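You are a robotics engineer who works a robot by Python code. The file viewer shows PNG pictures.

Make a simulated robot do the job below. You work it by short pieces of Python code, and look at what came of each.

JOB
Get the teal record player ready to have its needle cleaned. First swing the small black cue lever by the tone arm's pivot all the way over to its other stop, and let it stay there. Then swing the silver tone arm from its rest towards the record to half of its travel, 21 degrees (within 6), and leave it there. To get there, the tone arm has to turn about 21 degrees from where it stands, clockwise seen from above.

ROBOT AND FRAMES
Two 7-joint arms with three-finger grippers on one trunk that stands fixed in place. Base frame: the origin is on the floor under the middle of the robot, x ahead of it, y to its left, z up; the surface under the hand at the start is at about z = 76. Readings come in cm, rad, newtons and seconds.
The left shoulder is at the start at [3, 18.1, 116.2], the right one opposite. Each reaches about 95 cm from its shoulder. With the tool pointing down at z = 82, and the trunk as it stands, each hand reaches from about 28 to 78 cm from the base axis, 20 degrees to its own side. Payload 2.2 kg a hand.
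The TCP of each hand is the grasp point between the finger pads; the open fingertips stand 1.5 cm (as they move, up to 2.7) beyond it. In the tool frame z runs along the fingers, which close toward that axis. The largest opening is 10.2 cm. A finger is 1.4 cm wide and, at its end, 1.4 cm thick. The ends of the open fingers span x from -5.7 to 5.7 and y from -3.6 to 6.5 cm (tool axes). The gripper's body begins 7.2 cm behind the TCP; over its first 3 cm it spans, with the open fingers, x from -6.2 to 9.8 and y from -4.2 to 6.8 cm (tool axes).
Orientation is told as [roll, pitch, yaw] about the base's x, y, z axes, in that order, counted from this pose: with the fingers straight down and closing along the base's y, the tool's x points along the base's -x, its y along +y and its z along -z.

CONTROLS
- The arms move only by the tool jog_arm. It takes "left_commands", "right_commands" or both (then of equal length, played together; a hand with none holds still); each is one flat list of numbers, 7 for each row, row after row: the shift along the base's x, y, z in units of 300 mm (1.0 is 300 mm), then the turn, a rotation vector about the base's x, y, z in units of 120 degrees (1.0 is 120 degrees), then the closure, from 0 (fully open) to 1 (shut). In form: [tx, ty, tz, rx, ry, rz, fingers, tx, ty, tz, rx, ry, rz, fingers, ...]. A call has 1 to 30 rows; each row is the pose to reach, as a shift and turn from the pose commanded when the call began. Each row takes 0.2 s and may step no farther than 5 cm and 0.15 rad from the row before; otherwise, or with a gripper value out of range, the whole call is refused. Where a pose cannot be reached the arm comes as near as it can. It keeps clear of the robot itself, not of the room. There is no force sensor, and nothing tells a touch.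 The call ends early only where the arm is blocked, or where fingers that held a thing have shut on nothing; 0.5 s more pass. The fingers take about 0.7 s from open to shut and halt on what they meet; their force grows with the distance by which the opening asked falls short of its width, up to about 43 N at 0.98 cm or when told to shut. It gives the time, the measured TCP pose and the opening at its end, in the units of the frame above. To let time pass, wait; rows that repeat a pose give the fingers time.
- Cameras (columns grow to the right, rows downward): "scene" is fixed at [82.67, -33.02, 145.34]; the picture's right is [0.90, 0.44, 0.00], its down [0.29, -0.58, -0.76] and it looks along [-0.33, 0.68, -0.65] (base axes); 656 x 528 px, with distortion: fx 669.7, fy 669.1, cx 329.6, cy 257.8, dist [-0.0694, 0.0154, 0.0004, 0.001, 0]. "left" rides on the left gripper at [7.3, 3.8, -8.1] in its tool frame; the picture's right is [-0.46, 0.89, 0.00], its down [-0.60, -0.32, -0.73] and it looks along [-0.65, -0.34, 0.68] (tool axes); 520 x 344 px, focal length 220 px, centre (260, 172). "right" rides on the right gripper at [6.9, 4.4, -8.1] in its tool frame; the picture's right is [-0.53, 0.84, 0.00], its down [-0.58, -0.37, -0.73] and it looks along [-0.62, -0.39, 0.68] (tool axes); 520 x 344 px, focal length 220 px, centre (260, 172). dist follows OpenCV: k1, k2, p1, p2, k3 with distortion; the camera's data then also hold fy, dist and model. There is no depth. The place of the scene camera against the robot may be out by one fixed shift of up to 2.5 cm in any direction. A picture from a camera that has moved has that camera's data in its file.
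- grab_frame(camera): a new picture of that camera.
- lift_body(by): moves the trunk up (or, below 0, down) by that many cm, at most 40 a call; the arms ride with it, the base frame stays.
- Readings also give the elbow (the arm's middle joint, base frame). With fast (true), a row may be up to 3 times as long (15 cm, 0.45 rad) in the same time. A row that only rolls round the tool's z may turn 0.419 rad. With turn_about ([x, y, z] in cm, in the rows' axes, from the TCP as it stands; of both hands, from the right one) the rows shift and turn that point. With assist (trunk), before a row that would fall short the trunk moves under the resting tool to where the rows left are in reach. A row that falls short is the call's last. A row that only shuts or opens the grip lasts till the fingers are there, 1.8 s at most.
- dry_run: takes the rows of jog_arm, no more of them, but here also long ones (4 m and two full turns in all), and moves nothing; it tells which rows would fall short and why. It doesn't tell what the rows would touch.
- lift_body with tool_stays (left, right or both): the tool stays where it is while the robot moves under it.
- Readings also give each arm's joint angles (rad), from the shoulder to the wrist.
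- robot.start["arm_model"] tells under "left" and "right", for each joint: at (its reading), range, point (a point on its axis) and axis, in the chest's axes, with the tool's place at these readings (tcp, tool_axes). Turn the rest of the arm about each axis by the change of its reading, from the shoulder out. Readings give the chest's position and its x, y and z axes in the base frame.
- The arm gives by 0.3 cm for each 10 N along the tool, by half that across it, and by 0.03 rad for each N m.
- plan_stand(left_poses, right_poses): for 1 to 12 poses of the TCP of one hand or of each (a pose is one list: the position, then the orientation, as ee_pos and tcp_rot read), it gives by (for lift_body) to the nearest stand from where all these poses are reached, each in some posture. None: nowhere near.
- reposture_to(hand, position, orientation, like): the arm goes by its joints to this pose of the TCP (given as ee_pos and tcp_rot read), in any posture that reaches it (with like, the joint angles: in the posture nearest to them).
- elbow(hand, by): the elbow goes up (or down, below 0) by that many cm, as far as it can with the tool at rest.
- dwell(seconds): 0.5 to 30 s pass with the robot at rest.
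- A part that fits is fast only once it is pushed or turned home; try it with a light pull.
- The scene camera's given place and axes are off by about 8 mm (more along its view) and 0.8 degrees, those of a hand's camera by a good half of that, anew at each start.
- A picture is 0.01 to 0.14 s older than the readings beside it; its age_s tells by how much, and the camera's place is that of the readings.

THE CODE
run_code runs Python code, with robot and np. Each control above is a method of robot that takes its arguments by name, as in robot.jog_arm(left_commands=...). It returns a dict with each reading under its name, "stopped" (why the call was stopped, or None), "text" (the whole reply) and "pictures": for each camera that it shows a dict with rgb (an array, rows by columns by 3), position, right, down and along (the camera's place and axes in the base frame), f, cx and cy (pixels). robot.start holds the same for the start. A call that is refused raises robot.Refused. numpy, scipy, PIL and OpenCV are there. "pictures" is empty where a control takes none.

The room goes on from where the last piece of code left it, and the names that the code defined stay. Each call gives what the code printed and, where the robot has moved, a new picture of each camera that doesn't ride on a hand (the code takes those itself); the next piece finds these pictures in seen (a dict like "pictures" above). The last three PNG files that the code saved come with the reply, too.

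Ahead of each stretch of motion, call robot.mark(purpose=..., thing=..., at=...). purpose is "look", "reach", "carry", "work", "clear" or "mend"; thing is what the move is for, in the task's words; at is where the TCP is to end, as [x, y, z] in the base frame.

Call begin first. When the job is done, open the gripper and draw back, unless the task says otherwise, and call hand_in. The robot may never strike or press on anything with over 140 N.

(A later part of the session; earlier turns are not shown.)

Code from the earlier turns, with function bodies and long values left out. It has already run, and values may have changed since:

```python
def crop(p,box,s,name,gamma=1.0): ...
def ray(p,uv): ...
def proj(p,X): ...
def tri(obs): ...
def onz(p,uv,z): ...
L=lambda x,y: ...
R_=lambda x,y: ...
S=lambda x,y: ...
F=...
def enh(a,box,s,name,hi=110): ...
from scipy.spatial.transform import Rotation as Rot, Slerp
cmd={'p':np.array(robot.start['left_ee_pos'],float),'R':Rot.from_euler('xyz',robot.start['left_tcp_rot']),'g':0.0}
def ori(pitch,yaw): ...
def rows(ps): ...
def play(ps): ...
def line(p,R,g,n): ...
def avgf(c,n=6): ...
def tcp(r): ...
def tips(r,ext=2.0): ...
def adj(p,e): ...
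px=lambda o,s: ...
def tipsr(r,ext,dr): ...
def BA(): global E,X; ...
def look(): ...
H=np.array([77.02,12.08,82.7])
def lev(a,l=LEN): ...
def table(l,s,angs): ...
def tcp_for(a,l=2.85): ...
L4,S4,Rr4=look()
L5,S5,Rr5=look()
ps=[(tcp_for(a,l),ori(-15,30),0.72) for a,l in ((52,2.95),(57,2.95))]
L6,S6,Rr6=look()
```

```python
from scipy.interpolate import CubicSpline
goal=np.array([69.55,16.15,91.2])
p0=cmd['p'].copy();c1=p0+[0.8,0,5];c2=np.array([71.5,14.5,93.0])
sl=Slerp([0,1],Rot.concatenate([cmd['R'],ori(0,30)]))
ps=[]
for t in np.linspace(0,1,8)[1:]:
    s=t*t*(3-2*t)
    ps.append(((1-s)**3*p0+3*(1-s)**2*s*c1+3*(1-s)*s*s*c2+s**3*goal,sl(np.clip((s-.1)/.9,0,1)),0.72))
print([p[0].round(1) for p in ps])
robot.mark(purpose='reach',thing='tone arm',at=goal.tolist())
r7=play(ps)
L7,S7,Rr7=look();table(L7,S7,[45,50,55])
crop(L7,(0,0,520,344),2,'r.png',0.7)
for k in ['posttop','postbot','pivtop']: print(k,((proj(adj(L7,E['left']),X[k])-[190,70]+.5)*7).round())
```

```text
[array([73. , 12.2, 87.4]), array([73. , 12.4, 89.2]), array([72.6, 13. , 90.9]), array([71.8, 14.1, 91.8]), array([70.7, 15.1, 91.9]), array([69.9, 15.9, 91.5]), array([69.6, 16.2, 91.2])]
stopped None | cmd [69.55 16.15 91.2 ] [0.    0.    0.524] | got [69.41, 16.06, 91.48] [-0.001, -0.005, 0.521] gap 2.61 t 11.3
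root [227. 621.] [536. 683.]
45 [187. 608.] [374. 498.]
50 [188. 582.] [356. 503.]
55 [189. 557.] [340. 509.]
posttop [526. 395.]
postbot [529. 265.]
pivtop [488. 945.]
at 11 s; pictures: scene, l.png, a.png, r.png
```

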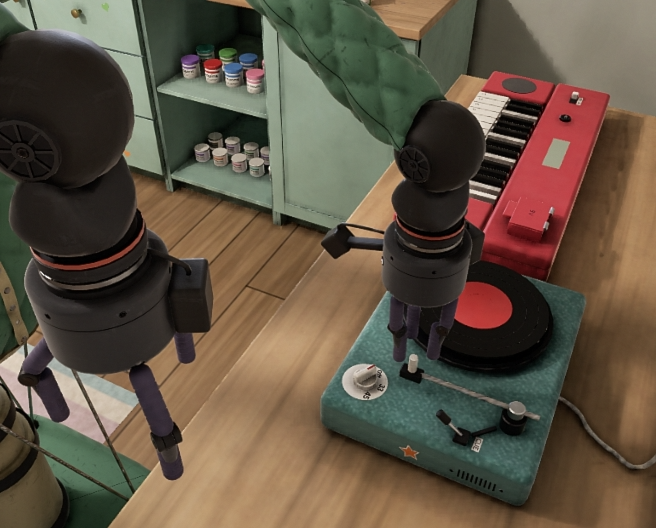

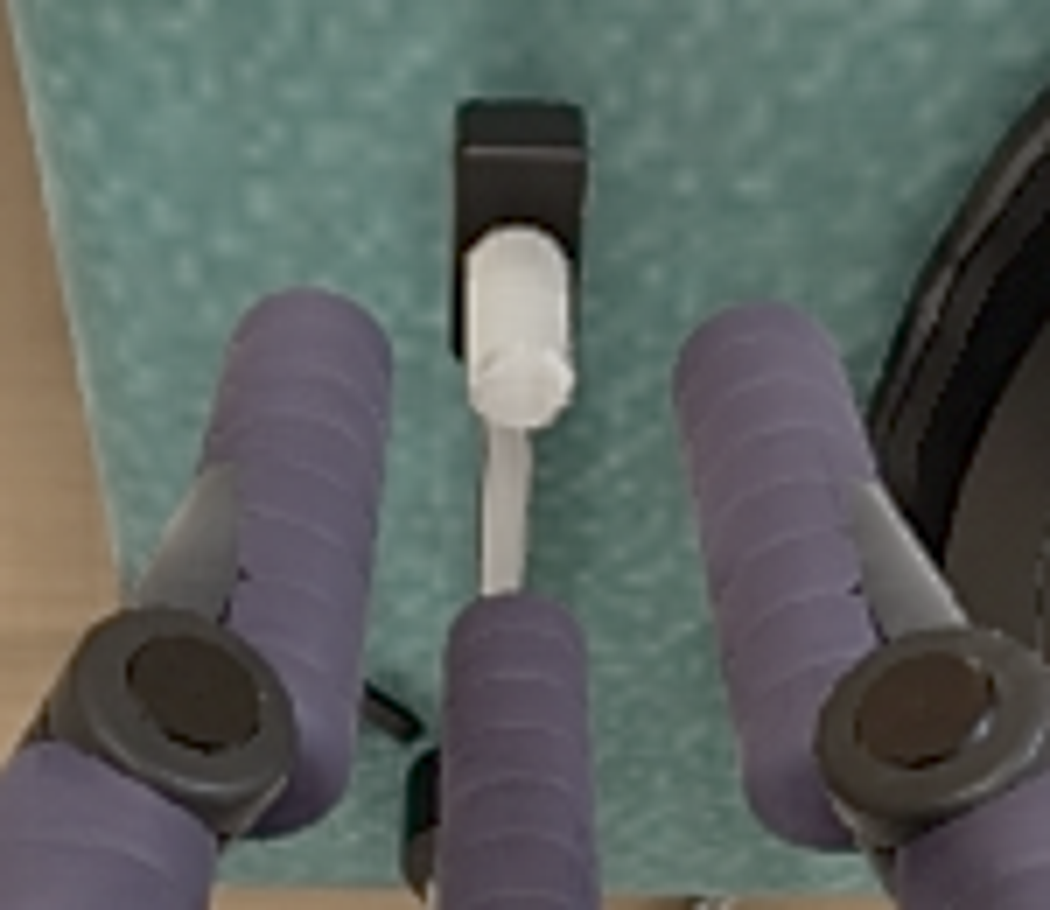

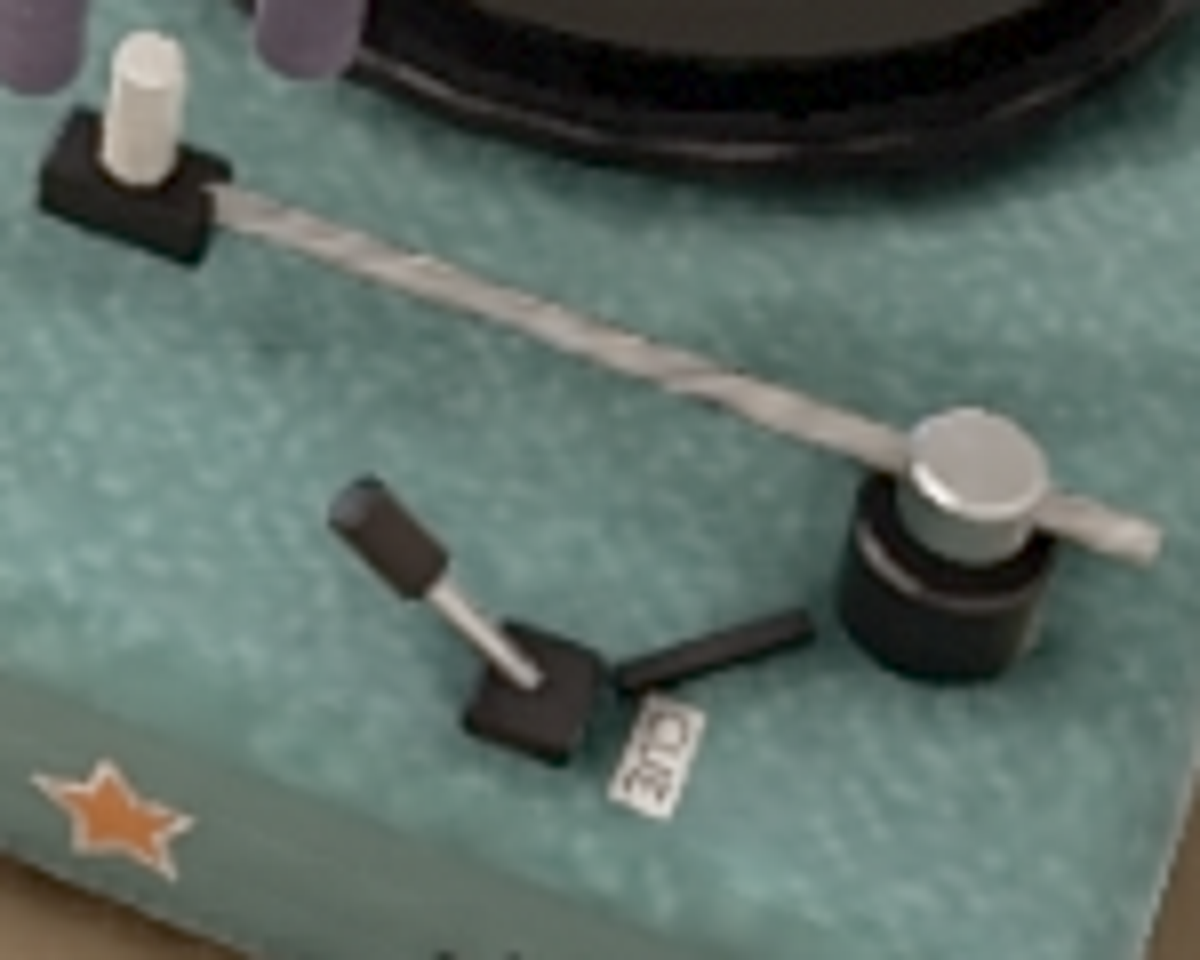

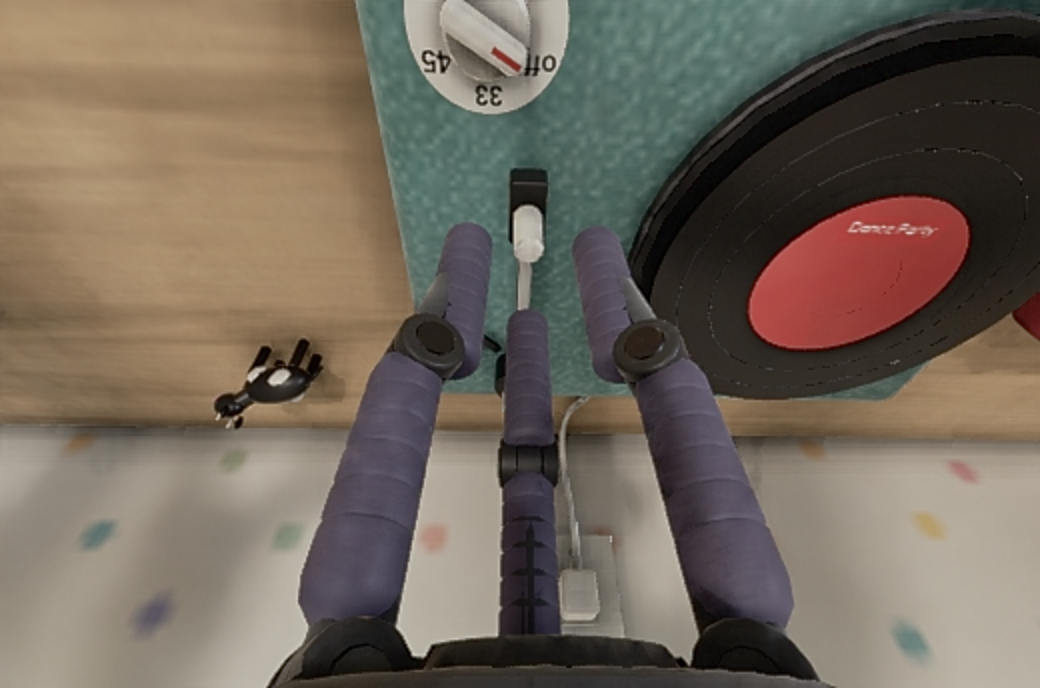

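```python
goal=np.array([69.52,16.1,88.45])
robot.mark(purpose='reach',thing='tone arm',at=goal.tolist())
ps=line(goal,ori(0,30),0.76,4)+[(goal,ori(0,30),0.91)]
r8=play(ps)
L8,S8,Rr8=look()
crop(S8,(360,300,560,460),6,'a.png',0.6)
```

```text
stopped None | cmd [69.52 16.1  88.45] [0.    0.    0.524] | got [69.48, 15.94, 88.69] [0.001, -0.004, 0.521] gap 0.83 t 13.4
at 13 s; pictures: scene, l.png, r.png, a.png
```

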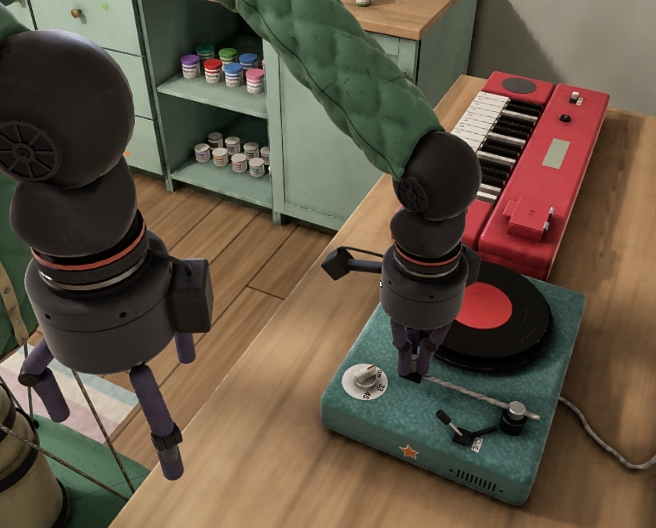

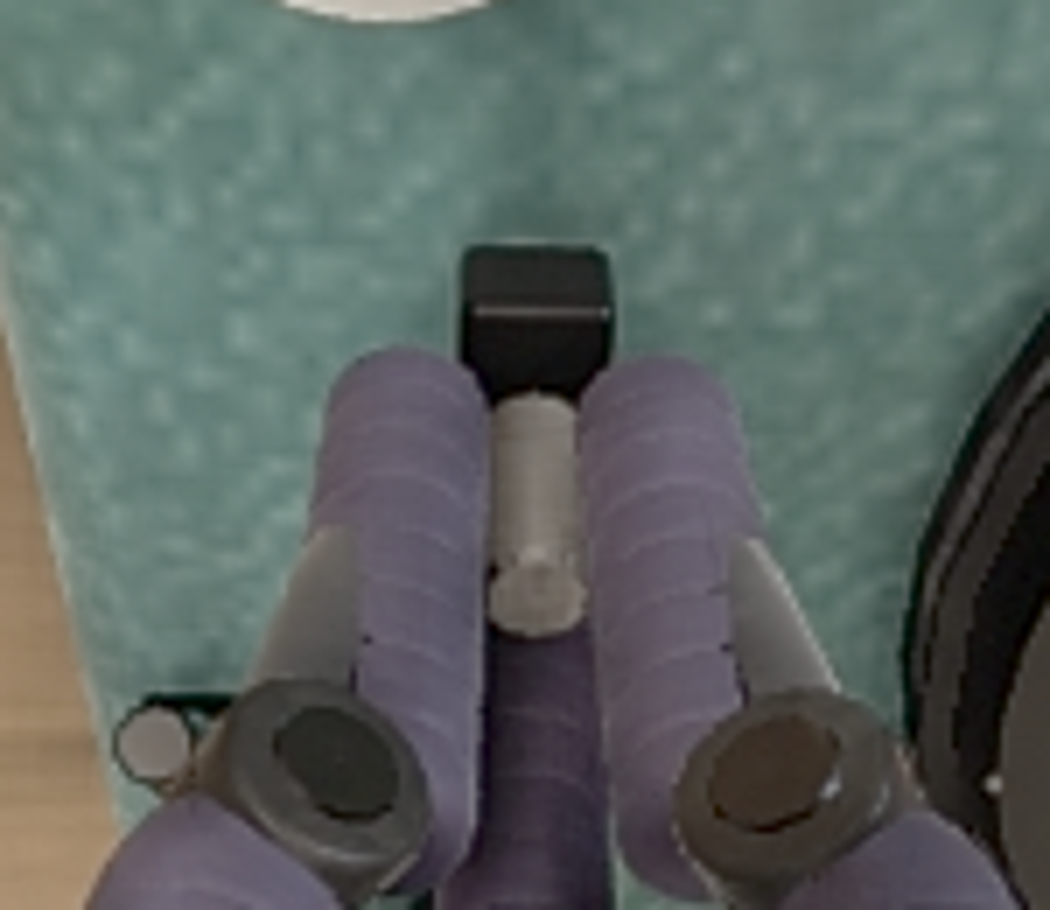

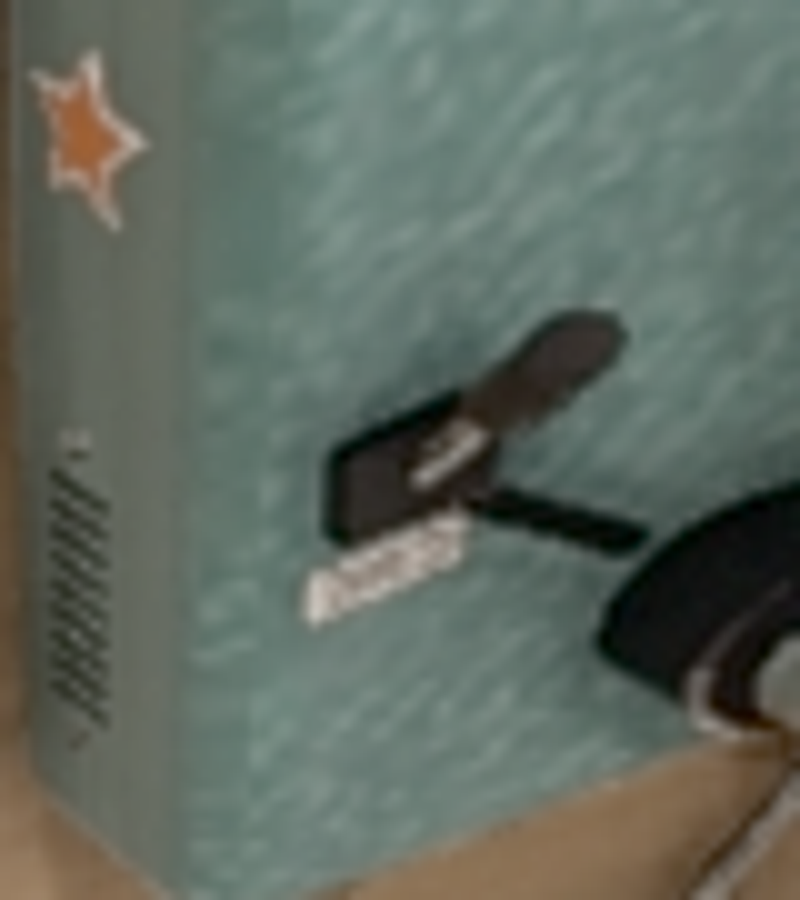

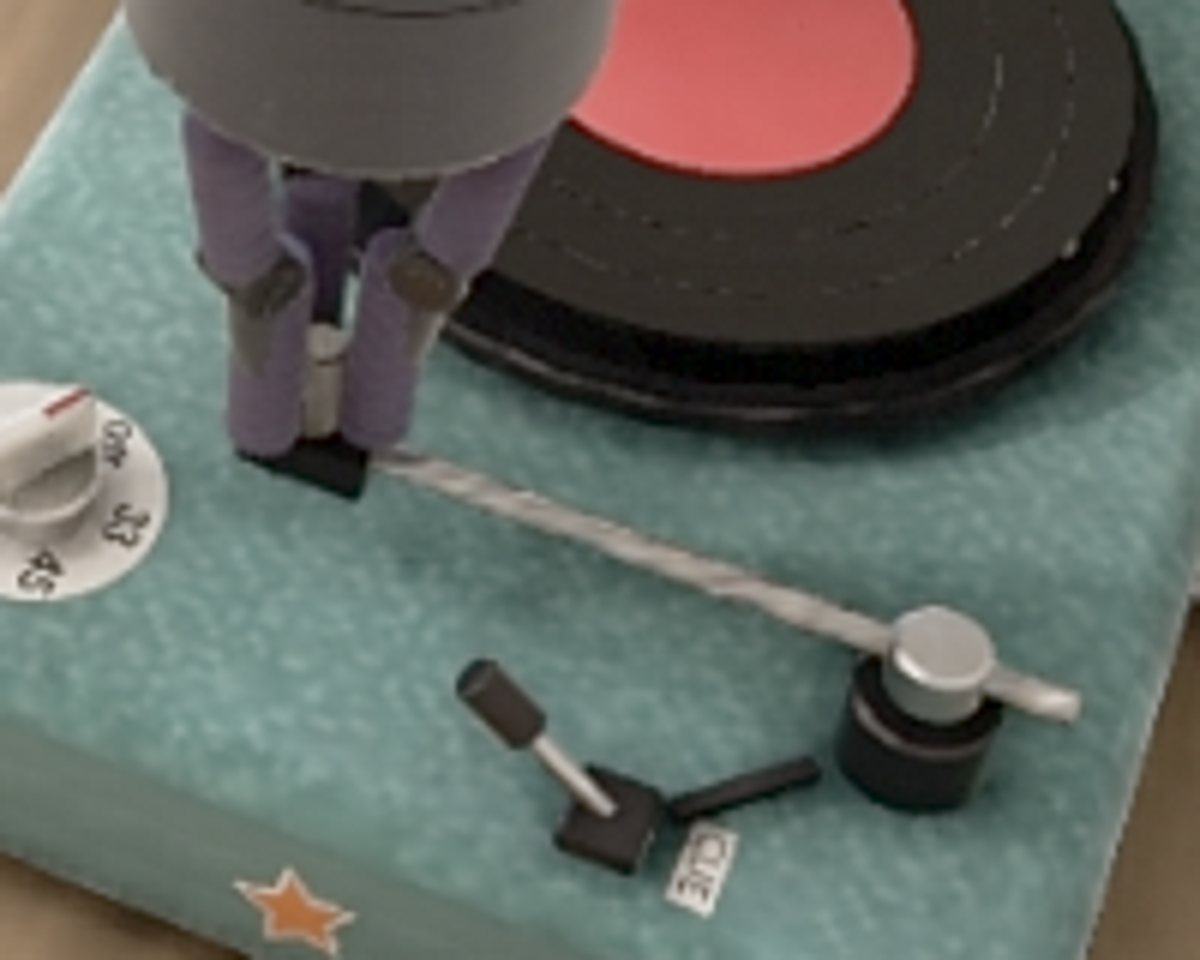

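```python
g0=cmd['p'].copy();rad=np.array([69.43-81.51,16.08-16.16,0]);piv=g0-rad
def arc(a): return (piv+Rot.from_euler('z',-a,degrees=True).apply(rad),ori(0,30-a),0.91)
robot.mark(purpose='work',thing='tone arm',at=arc(21)[0].tolist())
r9=play([arc(1.5),arc(3.2)])
dy=r9['left_ee_pos'][1]-r8['left_ee_pos'][1]
if r9['stopped'] is None and dy>0.48 and abs(r9['left_tcp_rot'][0])<0.008:
    r9=play([arc(a) for a in (5.5,9,12.5,16,19,21.2)])
L9,S9,Rr9=look()
crop(S9,(360,300,560,460),6,'a.png',0.6)
```

```text
stopped None | cmd [69.53 16.77 88.45] [0.    0.    0.468] | got [69.44, 16.68, 88.59] [-0.004, -0.008, 0.473] gap 0.79 t 14.2
stopped None | cmd [70.31 20.47 88.45] [0.    0.    0.154] | got [70.09, 20.2, 88.64] [-0.003, -0.001, 0.158] gap 0.79 t 15.8
at 16 s; pictures: scene, l.png, r.png, a.png
```

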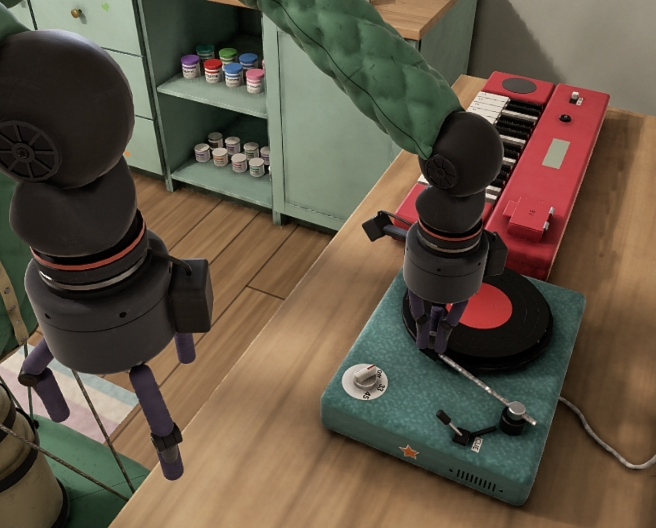

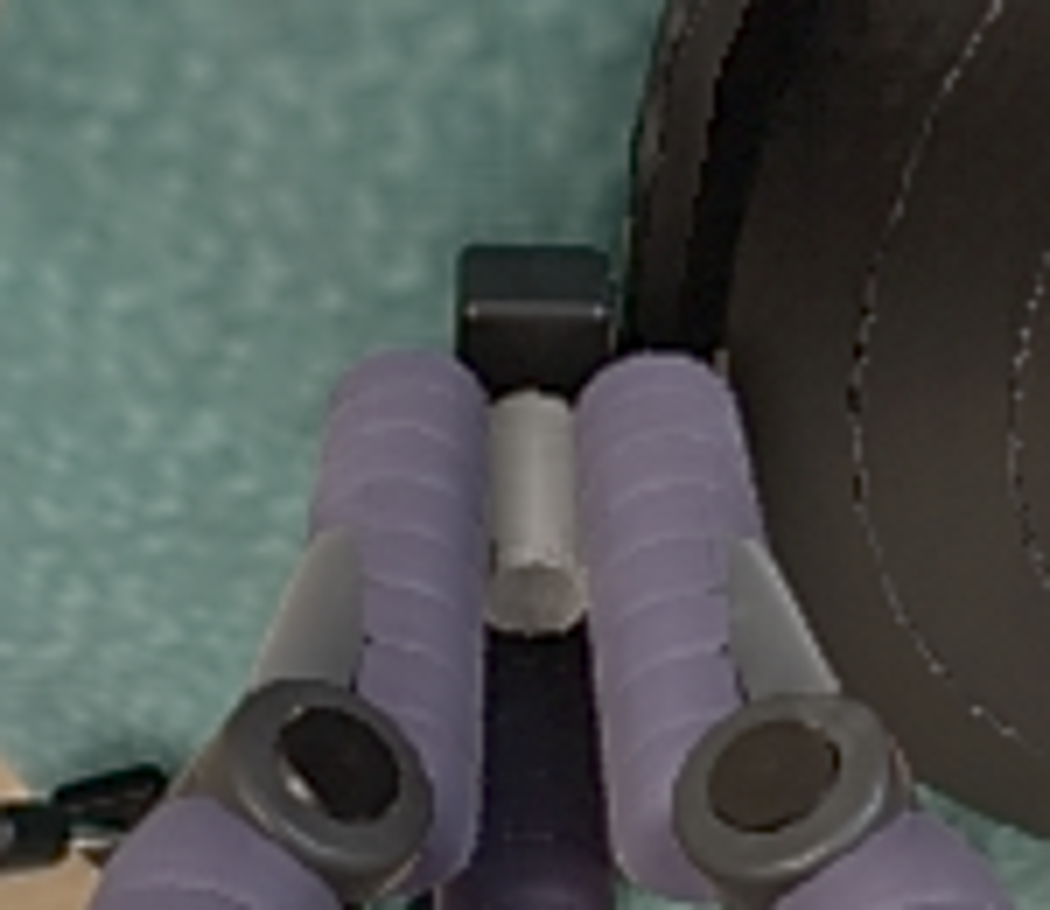

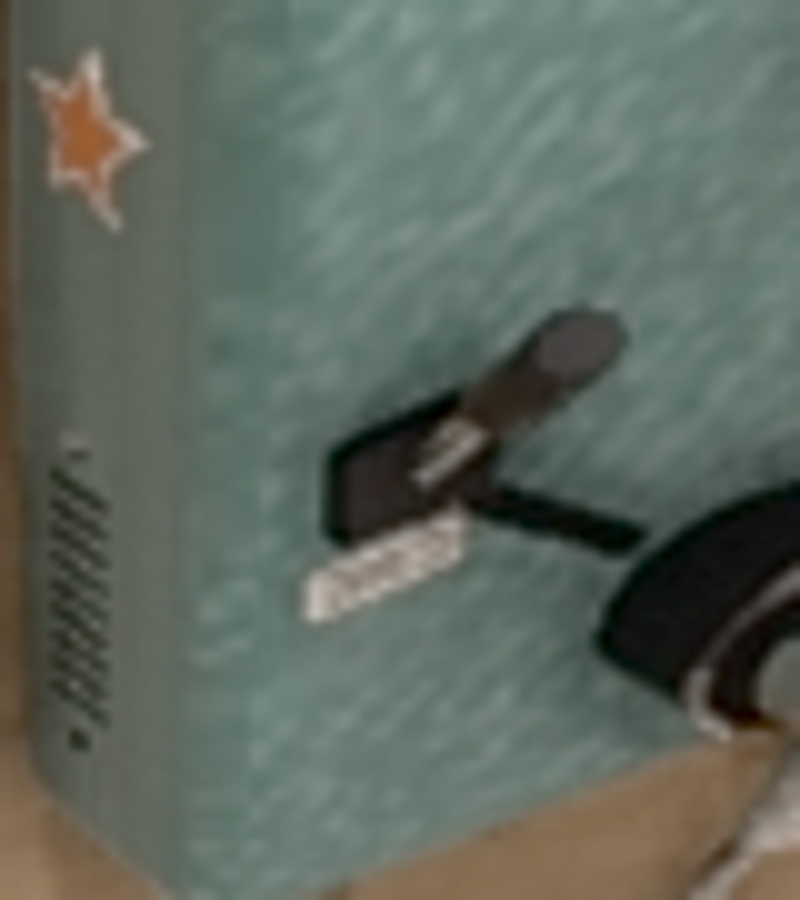

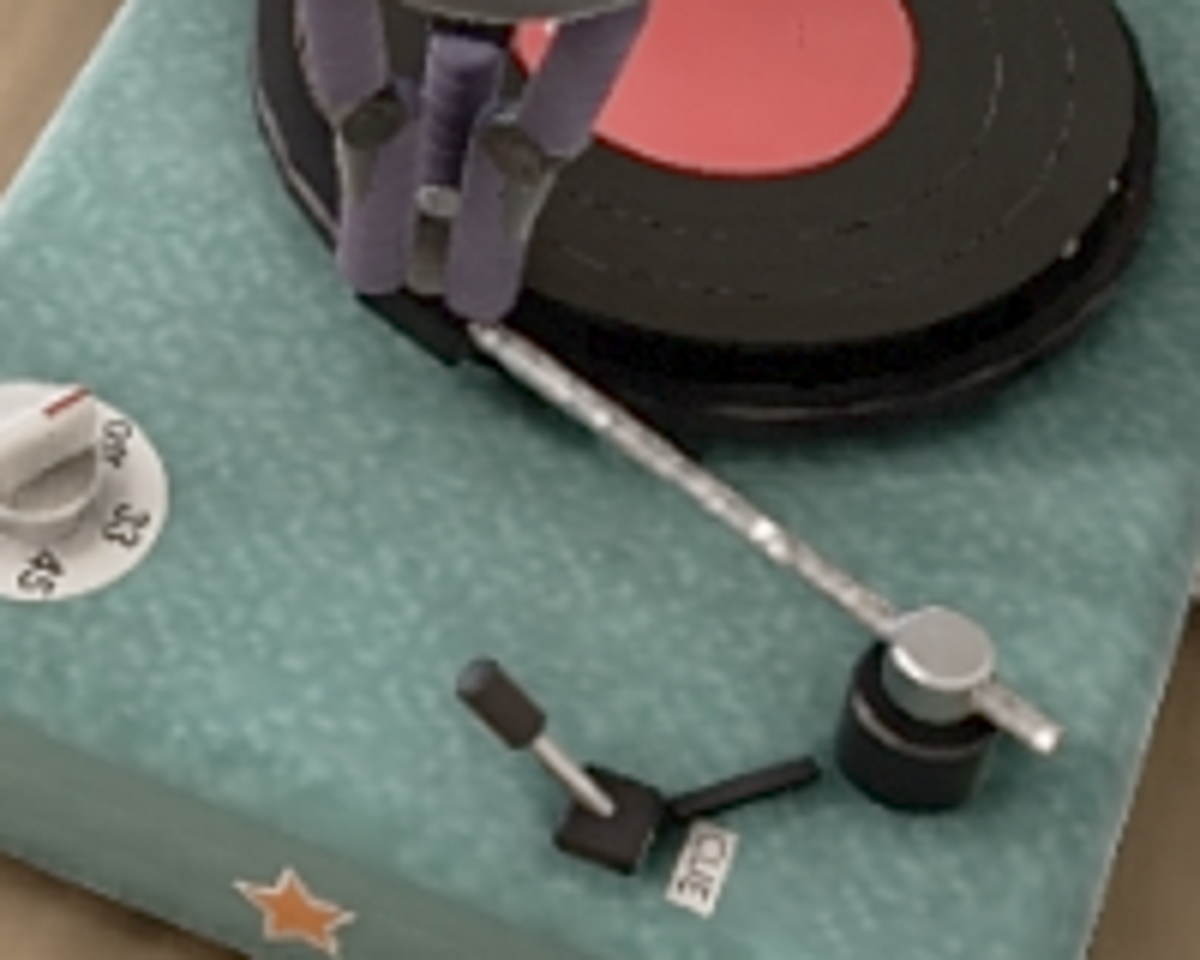

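```python
Sa=adj(S9,E['scene']);c6=px((360,300),6)
def ang(a,b):
    d=onz(Sa,c6(*a),85.15)-onz(Sa,c6(*b),85.15);return np.degrees(np.arctan2(d[1],-d[0]))
a0=ang((420,470),(1070,706));a1=ang((490,340),(1047,738));print(a0,a1,a1-a0)
if abs(a1-a0-21)<2.5:
    p=cmd['p'].copy();Rc=cmd['R']
    ps=[(p,Rc,0.72)]+[(p+d,Rc,g) for d,g in (([0,0,1.2],.72),([0,0,3.8],.65),([-1,0,7],.45),([-3,0.3,10],.2),([-5.5,0.6,12.5],0),([-7.5,0.9,14],0),([-8.3,1,14.5],0))]
    robot.mark(purpose='clear',thing='tone arm',at=ps[-1][0].tolist())
    r10=play(ps)
S10=avgf('scene',3);crop(S10,(360,300,560,460),6,'a.png',0.6)
```

```text
-0.4219743799179644 20.16459274854201 20.586567128459976
stopped None | cmd [ 62.01  21.47 102.95] [0.    0.    0.154] | got [61.67, 21.55, 103.17] [0.001, -0.001, 0.153] gap 10.0 t 18.4
at 18 s; pictures: scene, a.png
```

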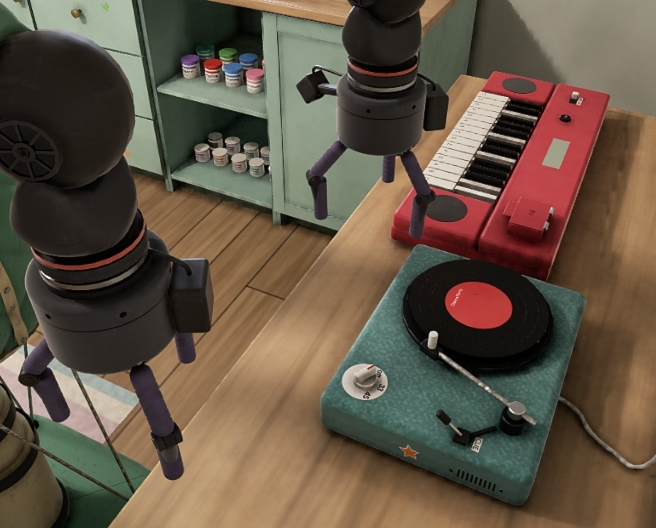

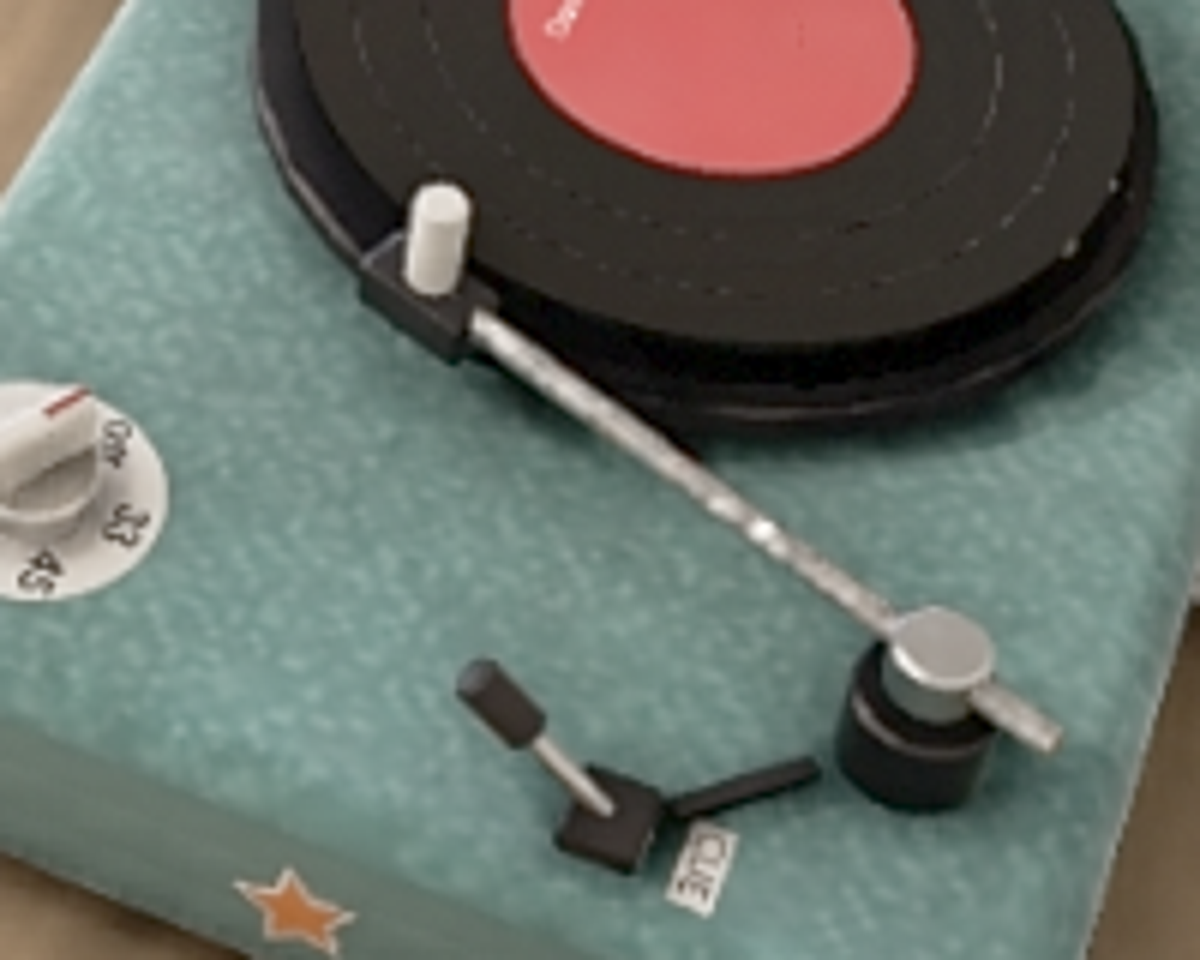

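```python
q0=onz(Sa,S6(202,165)[1],87.53)-X['pivtop'];q1=onz(Sa,c6(441,203),87.53)-X['pivtop']
print(np.degrees(np.arctan2(q1[1],-q1[0])-np.arctan2(q0[1],-q0[0])),np.hypot(*q0[:2]),np.hypot(*q1[:2]))
```

```text
Traceback (most recent call last):
  File "code19", line 2, in <module>
    q0=onz(Sa,S6(202,165)[1],87.53)-X['pivtop'];q1=onz(Sa,c6(441,203),87.53)-X['pivtop']
              ~~^^^^^^^^^
TypeError: 'dict' object is not callable
at 18 s; pictures: none, as the robot has not moved
```

```python
q0=onz(Sa,F['posttop'][1][1],87.53)-X['pivtop'];q1=onz(Sa,c6(441,203),87.53)-X['pivtop']
print(np.degrees(np.arctan2(q1[1],-q1[0])-np.arctan2(q0[1],-q0[0])),np.hypot(*q0[:2]),np.hypot(*q1[:2]))
```

```text
21.005647998859438 12.05793792426216 12.059327497119217
at 18 s; pictures: none, as the robot has not moved
```

Request:
hand_in()

```text
Handed in.
```

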